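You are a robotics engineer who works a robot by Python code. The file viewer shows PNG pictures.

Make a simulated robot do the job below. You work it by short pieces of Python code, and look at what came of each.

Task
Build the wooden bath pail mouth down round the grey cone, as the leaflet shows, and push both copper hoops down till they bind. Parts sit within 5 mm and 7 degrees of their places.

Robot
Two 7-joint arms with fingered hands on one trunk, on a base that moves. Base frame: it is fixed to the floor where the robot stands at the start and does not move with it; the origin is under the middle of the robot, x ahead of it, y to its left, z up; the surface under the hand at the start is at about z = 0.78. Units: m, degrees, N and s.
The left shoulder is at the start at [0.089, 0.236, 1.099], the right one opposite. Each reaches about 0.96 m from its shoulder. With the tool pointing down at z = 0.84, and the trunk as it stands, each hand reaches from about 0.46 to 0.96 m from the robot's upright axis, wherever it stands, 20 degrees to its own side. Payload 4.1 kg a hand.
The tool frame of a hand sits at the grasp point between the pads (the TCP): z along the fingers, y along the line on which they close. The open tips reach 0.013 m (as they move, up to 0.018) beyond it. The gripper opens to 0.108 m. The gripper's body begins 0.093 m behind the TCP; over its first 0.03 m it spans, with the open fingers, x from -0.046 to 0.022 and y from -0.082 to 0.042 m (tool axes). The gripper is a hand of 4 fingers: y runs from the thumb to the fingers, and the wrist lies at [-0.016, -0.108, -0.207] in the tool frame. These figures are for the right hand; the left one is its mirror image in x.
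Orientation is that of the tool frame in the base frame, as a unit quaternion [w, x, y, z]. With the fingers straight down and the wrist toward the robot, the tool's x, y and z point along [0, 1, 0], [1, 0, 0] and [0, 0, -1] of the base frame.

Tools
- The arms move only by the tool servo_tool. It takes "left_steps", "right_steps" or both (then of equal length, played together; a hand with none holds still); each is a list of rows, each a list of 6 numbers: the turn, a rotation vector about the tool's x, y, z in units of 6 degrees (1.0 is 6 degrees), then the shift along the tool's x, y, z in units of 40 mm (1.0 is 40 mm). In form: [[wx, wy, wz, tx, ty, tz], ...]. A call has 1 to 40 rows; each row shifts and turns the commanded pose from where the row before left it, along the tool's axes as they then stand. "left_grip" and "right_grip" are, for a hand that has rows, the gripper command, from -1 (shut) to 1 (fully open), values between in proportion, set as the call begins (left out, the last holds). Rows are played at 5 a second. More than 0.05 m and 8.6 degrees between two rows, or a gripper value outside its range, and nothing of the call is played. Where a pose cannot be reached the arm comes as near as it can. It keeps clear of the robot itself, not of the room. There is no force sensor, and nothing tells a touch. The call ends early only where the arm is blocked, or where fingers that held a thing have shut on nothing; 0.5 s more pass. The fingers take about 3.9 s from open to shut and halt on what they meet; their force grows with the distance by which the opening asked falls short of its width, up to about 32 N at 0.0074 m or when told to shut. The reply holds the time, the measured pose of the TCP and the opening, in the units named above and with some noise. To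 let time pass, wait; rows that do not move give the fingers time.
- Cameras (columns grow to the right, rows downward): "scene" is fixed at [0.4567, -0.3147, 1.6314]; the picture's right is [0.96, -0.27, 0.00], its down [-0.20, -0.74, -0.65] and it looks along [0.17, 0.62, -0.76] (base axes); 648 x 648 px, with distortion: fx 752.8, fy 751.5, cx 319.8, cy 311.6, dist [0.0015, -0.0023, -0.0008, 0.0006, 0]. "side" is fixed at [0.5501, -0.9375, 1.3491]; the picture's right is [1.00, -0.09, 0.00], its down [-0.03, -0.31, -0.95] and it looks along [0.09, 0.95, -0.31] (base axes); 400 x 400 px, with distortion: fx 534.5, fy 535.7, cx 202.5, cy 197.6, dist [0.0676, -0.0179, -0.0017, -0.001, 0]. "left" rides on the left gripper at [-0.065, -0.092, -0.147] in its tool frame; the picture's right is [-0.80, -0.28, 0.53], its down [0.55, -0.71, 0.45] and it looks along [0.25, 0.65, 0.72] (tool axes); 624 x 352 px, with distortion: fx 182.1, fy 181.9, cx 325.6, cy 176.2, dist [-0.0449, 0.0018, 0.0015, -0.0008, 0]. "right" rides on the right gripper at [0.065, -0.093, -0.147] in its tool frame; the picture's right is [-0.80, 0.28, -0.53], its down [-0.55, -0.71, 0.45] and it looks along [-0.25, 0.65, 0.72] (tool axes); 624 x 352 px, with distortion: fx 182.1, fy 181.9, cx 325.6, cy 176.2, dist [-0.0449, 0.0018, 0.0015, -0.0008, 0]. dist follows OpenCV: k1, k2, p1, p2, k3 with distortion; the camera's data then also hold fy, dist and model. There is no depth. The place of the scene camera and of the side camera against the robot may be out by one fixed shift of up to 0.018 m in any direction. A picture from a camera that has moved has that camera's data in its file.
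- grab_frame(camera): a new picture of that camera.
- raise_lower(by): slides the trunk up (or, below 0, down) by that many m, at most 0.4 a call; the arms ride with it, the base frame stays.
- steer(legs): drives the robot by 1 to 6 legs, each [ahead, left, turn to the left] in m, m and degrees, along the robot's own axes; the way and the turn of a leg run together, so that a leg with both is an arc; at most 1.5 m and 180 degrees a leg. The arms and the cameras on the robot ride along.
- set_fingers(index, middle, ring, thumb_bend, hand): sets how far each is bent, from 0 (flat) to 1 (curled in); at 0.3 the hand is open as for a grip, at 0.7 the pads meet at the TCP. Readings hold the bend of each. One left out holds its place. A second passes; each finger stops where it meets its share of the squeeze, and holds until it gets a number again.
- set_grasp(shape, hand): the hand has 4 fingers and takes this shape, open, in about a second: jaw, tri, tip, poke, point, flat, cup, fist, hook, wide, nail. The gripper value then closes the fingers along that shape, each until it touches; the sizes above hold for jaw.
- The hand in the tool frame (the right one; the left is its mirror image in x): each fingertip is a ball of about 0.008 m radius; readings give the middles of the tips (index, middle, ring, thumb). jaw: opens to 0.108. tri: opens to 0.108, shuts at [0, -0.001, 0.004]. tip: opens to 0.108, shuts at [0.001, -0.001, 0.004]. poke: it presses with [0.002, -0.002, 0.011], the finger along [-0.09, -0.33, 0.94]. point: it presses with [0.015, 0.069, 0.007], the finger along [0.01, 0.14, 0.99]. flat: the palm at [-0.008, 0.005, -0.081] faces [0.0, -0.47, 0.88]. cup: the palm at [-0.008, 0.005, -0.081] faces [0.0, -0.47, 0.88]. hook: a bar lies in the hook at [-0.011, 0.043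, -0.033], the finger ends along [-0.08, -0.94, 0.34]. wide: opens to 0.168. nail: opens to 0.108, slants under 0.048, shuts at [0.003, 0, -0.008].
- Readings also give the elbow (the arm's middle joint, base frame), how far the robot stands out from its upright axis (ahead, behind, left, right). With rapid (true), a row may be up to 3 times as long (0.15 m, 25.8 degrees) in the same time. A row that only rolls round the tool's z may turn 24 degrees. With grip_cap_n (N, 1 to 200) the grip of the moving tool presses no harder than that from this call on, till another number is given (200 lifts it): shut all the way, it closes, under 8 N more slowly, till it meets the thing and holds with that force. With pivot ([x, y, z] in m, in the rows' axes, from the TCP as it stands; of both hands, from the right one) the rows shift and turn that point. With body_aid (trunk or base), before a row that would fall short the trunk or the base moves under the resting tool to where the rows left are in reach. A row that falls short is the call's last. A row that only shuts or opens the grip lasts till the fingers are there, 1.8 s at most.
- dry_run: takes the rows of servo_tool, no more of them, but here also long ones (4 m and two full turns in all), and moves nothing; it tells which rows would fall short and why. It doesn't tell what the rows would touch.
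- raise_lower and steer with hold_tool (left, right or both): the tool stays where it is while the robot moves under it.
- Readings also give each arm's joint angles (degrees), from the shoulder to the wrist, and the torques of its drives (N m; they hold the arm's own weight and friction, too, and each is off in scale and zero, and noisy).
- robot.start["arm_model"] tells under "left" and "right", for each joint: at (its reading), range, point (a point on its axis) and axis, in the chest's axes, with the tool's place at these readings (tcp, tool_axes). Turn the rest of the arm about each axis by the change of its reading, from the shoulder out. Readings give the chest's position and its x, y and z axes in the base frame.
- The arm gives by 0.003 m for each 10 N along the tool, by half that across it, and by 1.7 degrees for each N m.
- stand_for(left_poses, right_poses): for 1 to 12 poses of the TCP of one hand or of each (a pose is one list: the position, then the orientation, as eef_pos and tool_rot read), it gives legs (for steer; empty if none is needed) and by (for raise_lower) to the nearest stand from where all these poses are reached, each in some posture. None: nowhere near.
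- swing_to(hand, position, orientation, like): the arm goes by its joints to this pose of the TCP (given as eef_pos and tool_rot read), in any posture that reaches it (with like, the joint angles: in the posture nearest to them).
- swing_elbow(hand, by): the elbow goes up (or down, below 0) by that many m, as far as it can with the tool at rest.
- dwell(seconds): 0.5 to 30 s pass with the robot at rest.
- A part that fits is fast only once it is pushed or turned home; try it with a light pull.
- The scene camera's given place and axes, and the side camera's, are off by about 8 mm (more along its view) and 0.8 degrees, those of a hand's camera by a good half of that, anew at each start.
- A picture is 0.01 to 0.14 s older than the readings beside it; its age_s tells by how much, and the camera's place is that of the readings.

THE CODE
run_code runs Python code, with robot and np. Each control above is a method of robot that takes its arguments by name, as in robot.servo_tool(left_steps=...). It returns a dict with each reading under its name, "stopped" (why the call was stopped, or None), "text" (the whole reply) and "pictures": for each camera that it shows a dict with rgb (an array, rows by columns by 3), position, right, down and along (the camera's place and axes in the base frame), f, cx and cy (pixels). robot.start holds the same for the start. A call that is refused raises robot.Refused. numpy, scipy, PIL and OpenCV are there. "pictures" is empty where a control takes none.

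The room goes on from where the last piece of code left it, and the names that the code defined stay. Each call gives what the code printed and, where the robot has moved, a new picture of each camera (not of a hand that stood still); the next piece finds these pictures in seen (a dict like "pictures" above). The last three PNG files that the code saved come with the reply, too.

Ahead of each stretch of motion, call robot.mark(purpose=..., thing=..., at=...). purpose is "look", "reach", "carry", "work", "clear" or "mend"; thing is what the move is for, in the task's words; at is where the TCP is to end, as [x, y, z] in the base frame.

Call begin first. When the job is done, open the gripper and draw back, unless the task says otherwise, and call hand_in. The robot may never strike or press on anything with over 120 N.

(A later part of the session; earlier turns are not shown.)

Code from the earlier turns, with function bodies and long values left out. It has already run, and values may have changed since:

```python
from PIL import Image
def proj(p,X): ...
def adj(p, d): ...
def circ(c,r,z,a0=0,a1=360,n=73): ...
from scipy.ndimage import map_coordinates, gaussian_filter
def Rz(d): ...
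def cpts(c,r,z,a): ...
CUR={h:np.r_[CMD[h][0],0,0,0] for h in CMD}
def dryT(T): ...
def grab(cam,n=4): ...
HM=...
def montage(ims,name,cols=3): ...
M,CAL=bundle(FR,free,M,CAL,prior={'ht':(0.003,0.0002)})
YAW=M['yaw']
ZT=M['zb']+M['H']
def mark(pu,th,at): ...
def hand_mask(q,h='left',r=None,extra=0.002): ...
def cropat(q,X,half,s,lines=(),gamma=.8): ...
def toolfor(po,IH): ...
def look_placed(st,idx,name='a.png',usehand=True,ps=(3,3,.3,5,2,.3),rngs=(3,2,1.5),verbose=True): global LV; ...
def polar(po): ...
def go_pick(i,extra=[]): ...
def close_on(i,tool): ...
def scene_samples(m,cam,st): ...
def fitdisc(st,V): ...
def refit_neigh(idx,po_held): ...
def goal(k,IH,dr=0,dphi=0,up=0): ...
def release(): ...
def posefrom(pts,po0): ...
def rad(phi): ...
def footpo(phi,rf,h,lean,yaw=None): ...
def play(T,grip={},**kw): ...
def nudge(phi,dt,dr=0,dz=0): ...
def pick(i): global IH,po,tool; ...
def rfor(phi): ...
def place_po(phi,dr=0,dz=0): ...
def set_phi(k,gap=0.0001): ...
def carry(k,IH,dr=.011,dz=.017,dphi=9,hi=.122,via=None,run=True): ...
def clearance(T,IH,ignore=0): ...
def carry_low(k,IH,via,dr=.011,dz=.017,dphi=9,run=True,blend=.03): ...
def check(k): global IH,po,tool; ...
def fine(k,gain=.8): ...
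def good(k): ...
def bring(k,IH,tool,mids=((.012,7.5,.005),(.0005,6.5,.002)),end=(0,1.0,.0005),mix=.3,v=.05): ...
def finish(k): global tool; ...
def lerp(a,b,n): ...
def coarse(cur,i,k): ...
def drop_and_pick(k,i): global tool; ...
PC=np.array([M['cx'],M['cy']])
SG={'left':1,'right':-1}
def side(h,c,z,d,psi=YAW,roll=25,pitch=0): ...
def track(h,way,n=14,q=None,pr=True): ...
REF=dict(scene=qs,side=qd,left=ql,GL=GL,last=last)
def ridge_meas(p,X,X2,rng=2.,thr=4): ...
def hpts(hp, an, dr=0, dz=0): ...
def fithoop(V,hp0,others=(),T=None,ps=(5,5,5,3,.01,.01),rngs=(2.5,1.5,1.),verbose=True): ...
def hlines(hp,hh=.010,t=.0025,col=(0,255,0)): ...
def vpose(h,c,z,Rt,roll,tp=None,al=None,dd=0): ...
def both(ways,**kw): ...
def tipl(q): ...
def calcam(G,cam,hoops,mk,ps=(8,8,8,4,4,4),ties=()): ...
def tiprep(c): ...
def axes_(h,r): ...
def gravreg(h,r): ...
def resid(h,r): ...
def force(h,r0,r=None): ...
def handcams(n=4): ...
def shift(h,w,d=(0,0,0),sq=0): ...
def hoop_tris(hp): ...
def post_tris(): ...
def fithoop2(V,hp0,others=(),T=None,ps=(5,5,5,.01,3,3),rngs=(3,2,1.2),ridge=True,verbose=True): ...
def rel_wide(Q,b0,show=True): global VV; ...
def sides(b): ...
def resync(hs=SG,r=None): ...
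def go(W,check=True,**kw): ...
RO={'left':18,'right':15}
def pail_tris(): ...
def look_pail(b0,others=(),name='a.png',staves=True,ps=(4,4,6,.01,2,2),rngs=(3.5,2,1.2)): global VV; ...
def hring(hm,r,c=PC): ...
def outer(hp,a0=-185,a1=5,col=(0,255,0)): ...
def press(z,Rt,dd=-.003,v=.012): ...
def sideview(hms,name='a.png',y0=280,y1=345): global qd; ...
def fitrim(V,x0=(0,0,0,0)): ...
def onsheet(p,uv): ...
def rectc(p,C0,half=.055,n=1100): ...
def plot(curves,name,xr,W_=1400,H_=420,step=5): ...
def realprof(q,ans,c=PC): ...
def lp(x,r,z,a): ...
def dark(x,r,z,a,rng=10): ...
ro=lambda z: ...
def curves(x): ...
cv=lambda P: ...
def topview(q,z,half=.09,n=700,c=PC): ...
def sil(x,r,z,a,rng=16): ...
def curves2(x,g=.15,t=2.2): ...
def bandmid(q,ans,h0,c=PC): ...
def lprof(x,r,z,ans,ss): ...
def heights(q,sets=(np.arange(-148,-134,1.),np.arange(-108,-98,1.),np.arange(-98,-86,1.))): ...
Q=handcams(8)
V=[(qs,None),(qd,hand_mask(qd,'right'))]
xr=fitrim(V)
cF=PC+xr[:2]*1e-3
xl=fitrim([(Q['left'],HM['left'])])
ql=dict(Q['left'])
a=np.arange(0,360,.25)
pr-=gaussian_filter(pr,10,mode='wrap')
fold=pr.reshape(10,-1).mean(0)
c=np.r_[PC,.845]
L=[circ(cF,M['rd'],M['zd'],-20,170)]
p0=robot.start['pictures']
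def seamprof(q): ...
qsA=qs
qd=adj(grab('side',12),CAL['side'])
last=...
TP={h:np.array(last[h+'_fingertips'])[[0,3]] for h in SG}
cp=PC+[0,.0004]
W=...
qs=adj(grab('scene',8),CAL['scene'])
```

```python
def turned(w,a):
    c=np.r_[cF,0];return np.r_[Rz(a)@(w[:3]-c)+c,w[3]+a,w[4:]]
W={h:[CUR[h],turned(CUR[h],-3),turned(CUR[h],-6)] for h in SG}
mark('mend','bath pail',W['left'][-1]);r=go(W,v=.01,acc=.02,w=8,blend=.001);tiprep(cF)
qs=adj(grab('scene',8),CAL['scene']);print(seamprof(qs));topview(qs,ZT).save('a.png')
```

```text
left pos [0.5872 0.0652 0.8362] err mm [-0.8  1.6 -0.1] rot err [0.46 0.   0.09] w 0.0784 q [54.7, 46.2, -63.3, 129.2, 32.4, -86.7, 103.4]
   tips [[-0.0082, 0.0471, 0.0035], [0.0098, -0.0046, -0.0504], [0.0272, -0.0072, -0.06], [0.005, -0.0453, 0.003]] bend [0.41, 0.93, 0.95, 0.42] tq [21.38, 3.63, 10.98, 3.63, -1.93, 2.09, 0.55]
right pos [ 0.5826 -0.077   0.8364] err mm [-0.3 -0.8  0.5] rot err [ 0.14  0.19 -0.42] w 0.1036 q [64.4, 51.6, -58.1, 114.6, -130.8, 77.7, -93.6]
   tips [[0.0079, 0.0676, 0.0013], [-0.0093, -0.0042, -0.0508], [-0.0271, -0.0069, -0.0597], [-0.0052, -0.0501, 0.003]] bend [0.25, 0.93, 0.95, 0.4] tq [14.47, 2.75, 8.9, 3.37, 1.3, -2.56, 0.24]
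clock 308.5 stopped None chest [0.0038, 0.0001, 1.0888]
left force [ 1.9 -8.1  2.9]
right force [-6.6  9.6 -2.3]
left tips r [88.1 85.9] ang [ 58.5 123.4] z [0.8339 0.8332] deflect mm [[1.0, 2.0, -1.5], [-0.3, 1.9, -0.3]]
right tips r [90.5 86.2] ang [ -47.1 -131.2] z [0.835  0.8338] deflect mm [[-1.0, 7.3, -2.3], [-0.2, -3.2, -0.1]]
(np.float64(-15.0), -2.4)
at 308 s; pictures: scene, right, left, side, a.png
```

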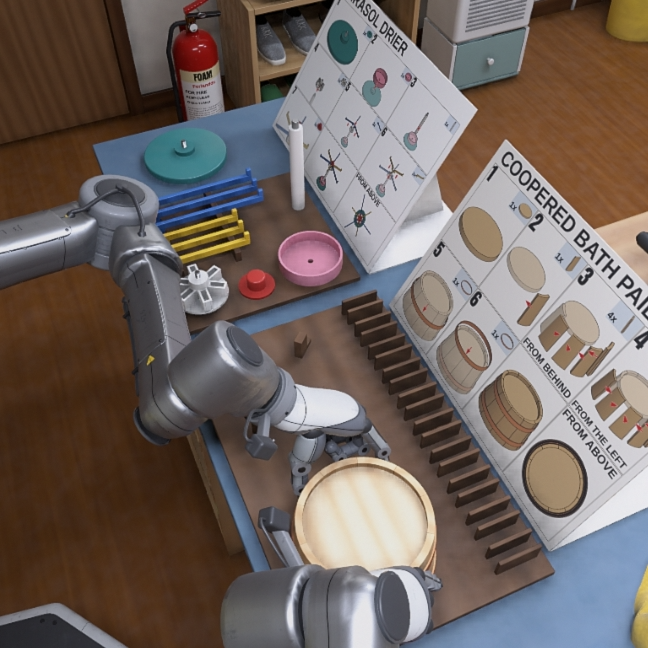

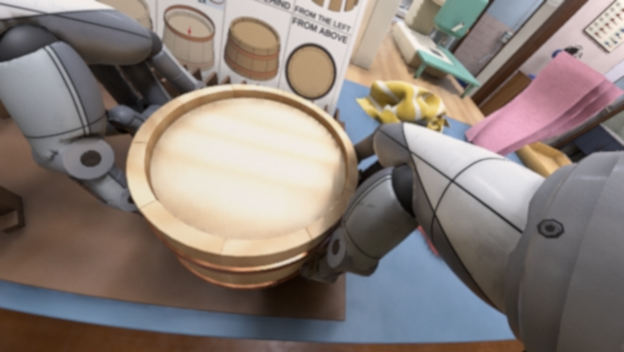

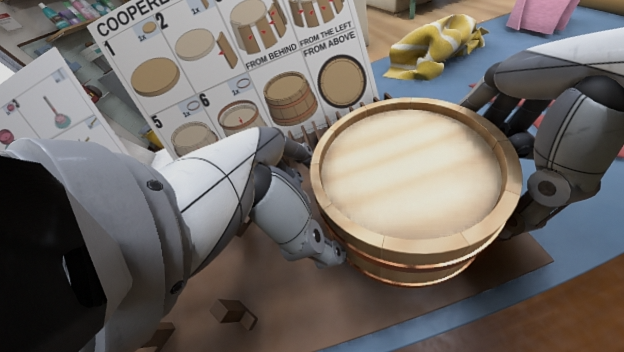

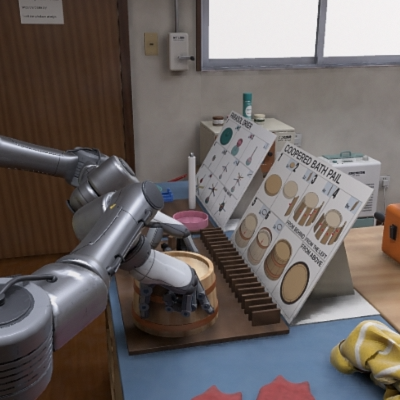

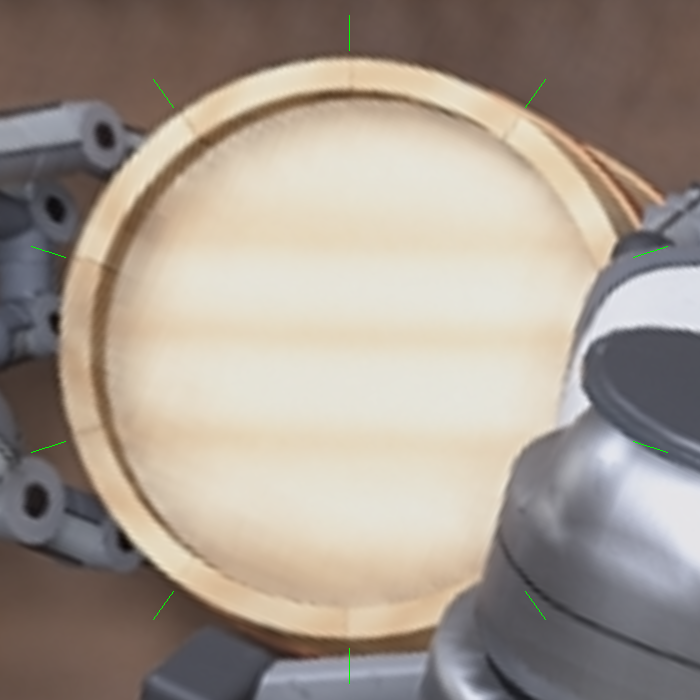

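```python
AL=1.
W={h:[CUR[h],shift(h,CUR[h],(0,0,0),-.028)] for h in SG}
mark('clear','bath pail',W['left'][-1]);r=go(W,v=.05,acc=.08)
W={h:[CUR[h],np.array([.55,-.01+SG[h]*.25,1.01,0,0,-SG[h]*10.])] for h in SG}
assert not r['stopped']
mark('clear','bath pail',W['left'][-1]);T=both(W,v=.15,acc=.1);t=dryT(T);assert t.startswith('every'),t
r=play(T,grip={'left':1,'right':1})
qs=adj(grab('scene',12),CAL['scene']);qd=adj(grab('side',12),CAL['side']);Q=handcams(6)
xr=fitrim([(qs,None),(qd,hand_mask(qd,'right'))]);cF=PC+xr[:2]*1e-3;print('seams',seamprof(qs))
for a0 in range(-160,-30,20): ans=np.arange(a0,a0+20,1.);print(ans.mean(),'wide',bandmid(qd,ans,17.7,cF)[0],'narrow',bandmid(qd,ans,72,cF)[0])
xl=fitrim([(Q['left'],HM['left'])]);ql=dict(Q['left']);ql['position']=ql['position']-np.r_[xl[:3]-xr[:3]]*1e-3
for a0 in (75,95): ans=np.arange(a0,a0+20,1.);print(ans.mean(),'wide',bandmid(ql,ans,17,cF)[0],'narrow',bandmid(ql,ans,71.5,cF)[0])
c=np.r_[PC,.845];montage([topview(qs,ZT),cropat(qs,c,95,3.68,[circ(cF,M['rd'],M['zd'],-20,170)]),cropat(qd,c,52,6.7),cropat(ql,c,75,4.65)],'a.png',cols=2)
```

```text
left pos [0.5884 0.0923 0.836 ] err mm [ 0.9  0.7 -0.3] rot err [0.11 0.17 0.31] w 0.0683 q [52.7, 50.1, -61.6, 130.6, 33.2, -84.5, 101.7]
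   tips [[-0.0094, 0.045, 0.0044], [0.0098, -0.0046, -0.0504], [0.0272, -0.0072, -0.06], [0.0044, -0.0369, 0.0035]] bend [0.42, 0.93, 0.95, 0.46] tq [19.32, 7.08, 9.32, 2.95, -1.52, 0.15, 0.04]
right pos [ 0.582  -0.1023  0.8342] err mm [-1.4  1.9 -1.7] rot err [-0.17  0.3   0.09] w 0.1052 q [63.1, 55.5, -57.7, 115.6, -129.4, 75.1, -95.8]
   tips [[0.0104, 0.0694, 0.0009], [-0.0093, -0.0042, -0.0508], [-0.0271, -0.0069, -0.0597], [-0.0052, -0.0501, 0.003]] bend [0.26, 0.93, 0.95, 0.41] tq [13.86, 9.37, 9.58, -0.2, 0.35, -0.44, 0.12]
clock 310.2 stopped None chest [0.0044, -0.0, 1.0888]
left force [-2.4  0.5  2.4]
right force [-3.7 -0.7  0.6]
left pos [0.5494 0.2393 1.0099] err mm [-0.6 -0.7 -0.1] rot err [-0.14 -0.06  0.25] w 0.1055 q [61.5, 81.4, -42.9, 139.7, 69.9, -77.4, 79.0]
   tips [[0.0004, 0.0614, 0.003], [0.0098, -0.0046, -0.0504], [0.0272, -0.0072, -0.06], [0.0076, -0.0607, 0.0018]] bend [0.3, 0.93, 0.95, 0.31] tq [15.84, 9.82, 9.23, -2.02, -1.37, 0.3, 0.01]
right pos [ 0.5497 -0.2588  1.0086] err mm [-0.3  1.2 -1.4] rot err [ 0.07  0.01 -0.16] w 0.1012 q [67.2, 85.3, -45.7, 116.9, -98.3, 70.6, -124.9]
   tips [[-0.0004, 0.0607, 0.0024], [-0.0093, -0.0042, -0.0508], [-0.0271, -0.0069, -0.0597], [-0.007, -0.0611, 0.0027]] bend [0.3, 0.93, 0.95, 0.31] tq [10.72, 12.3, 8.82, -4.09, 0.67, -1.06, 0.06]
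clock 313.7 stopped None chest [0.0053, -0.001, 1.0882]
rim dx,dy,dz,dr [ 0.39  0.18 -0.02 -0.12] [0.12 0.18 0.27 0.08]
seams (np.float64(-0.5), -5.5)
-150.5 wide 17.87 narrow 72.47
-130.5 wide 18.19 narrow 72.51
-110.5 wide 18.29 narrow 72.52
-90.5 wide 18.31 narrow 72.49
-70.5 wide 18.5 narrow 72.52
-50.5 wide 18.18 narrow 72.41
-30.5 wide 17.86 narrow 72.4
rim dx,dy,dz,dr [-0.78  0.55 -0.03 -0.04] [0.3  0.4  0.48 0.18]
84.5 wide 19.61 narrow 73.55
104.5 wide 19.22 narrow 73.22
at 319 s; pictures: scene, right, left, side, a.png
```

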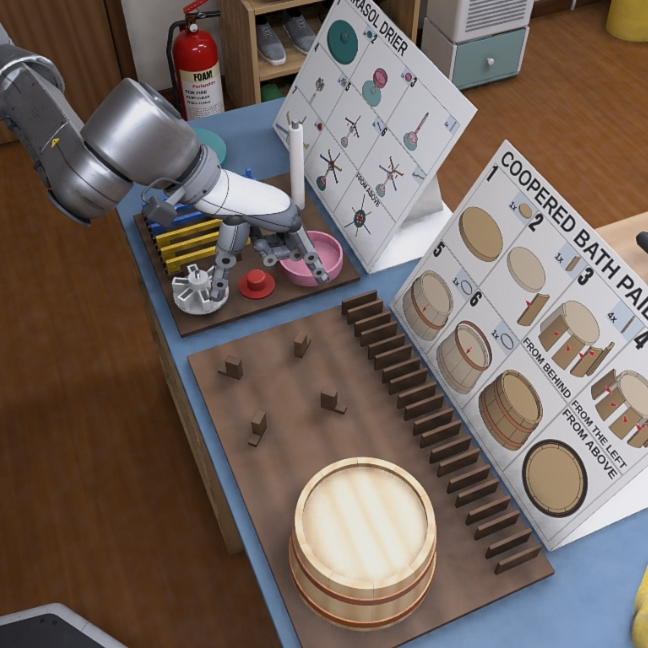

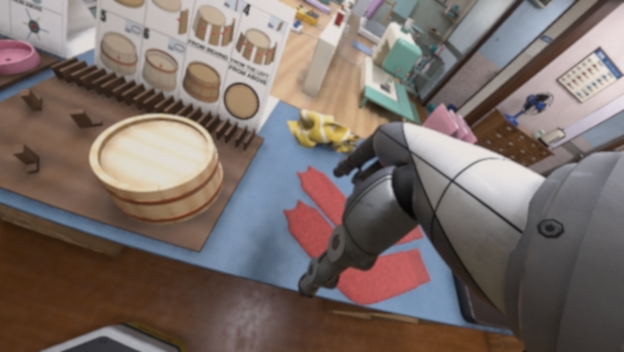

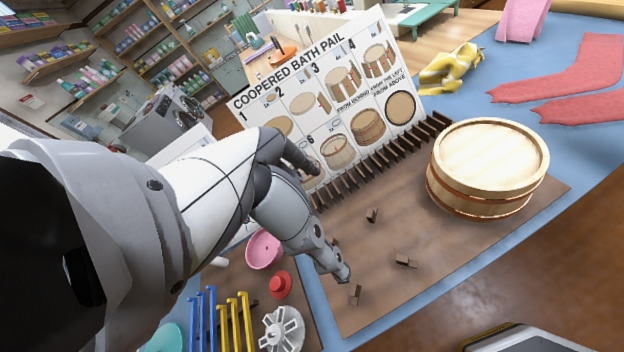

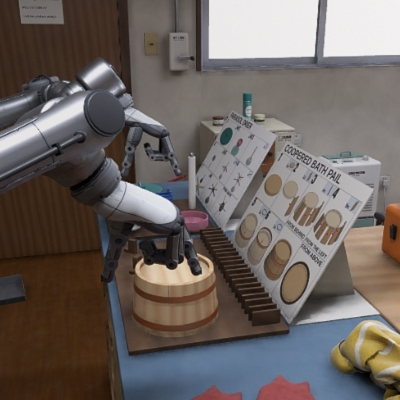

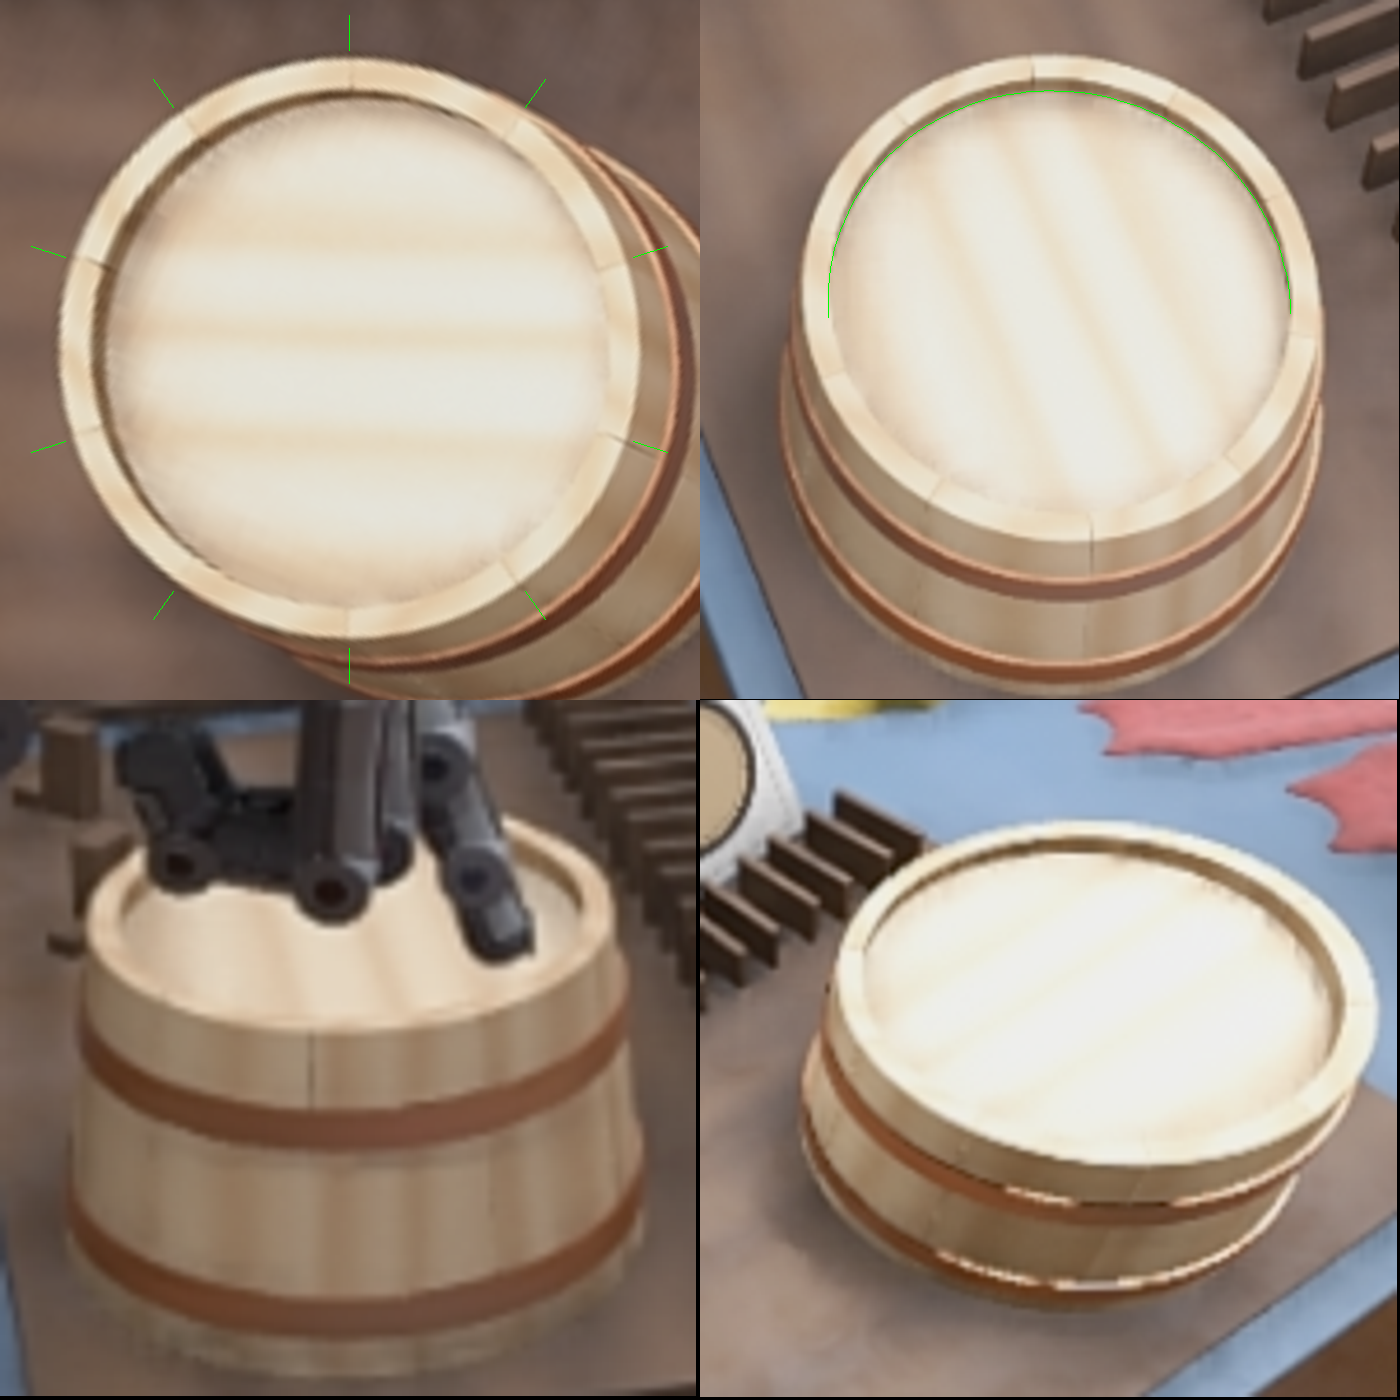

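Request:
hand_in()

```text
Handed in.
```

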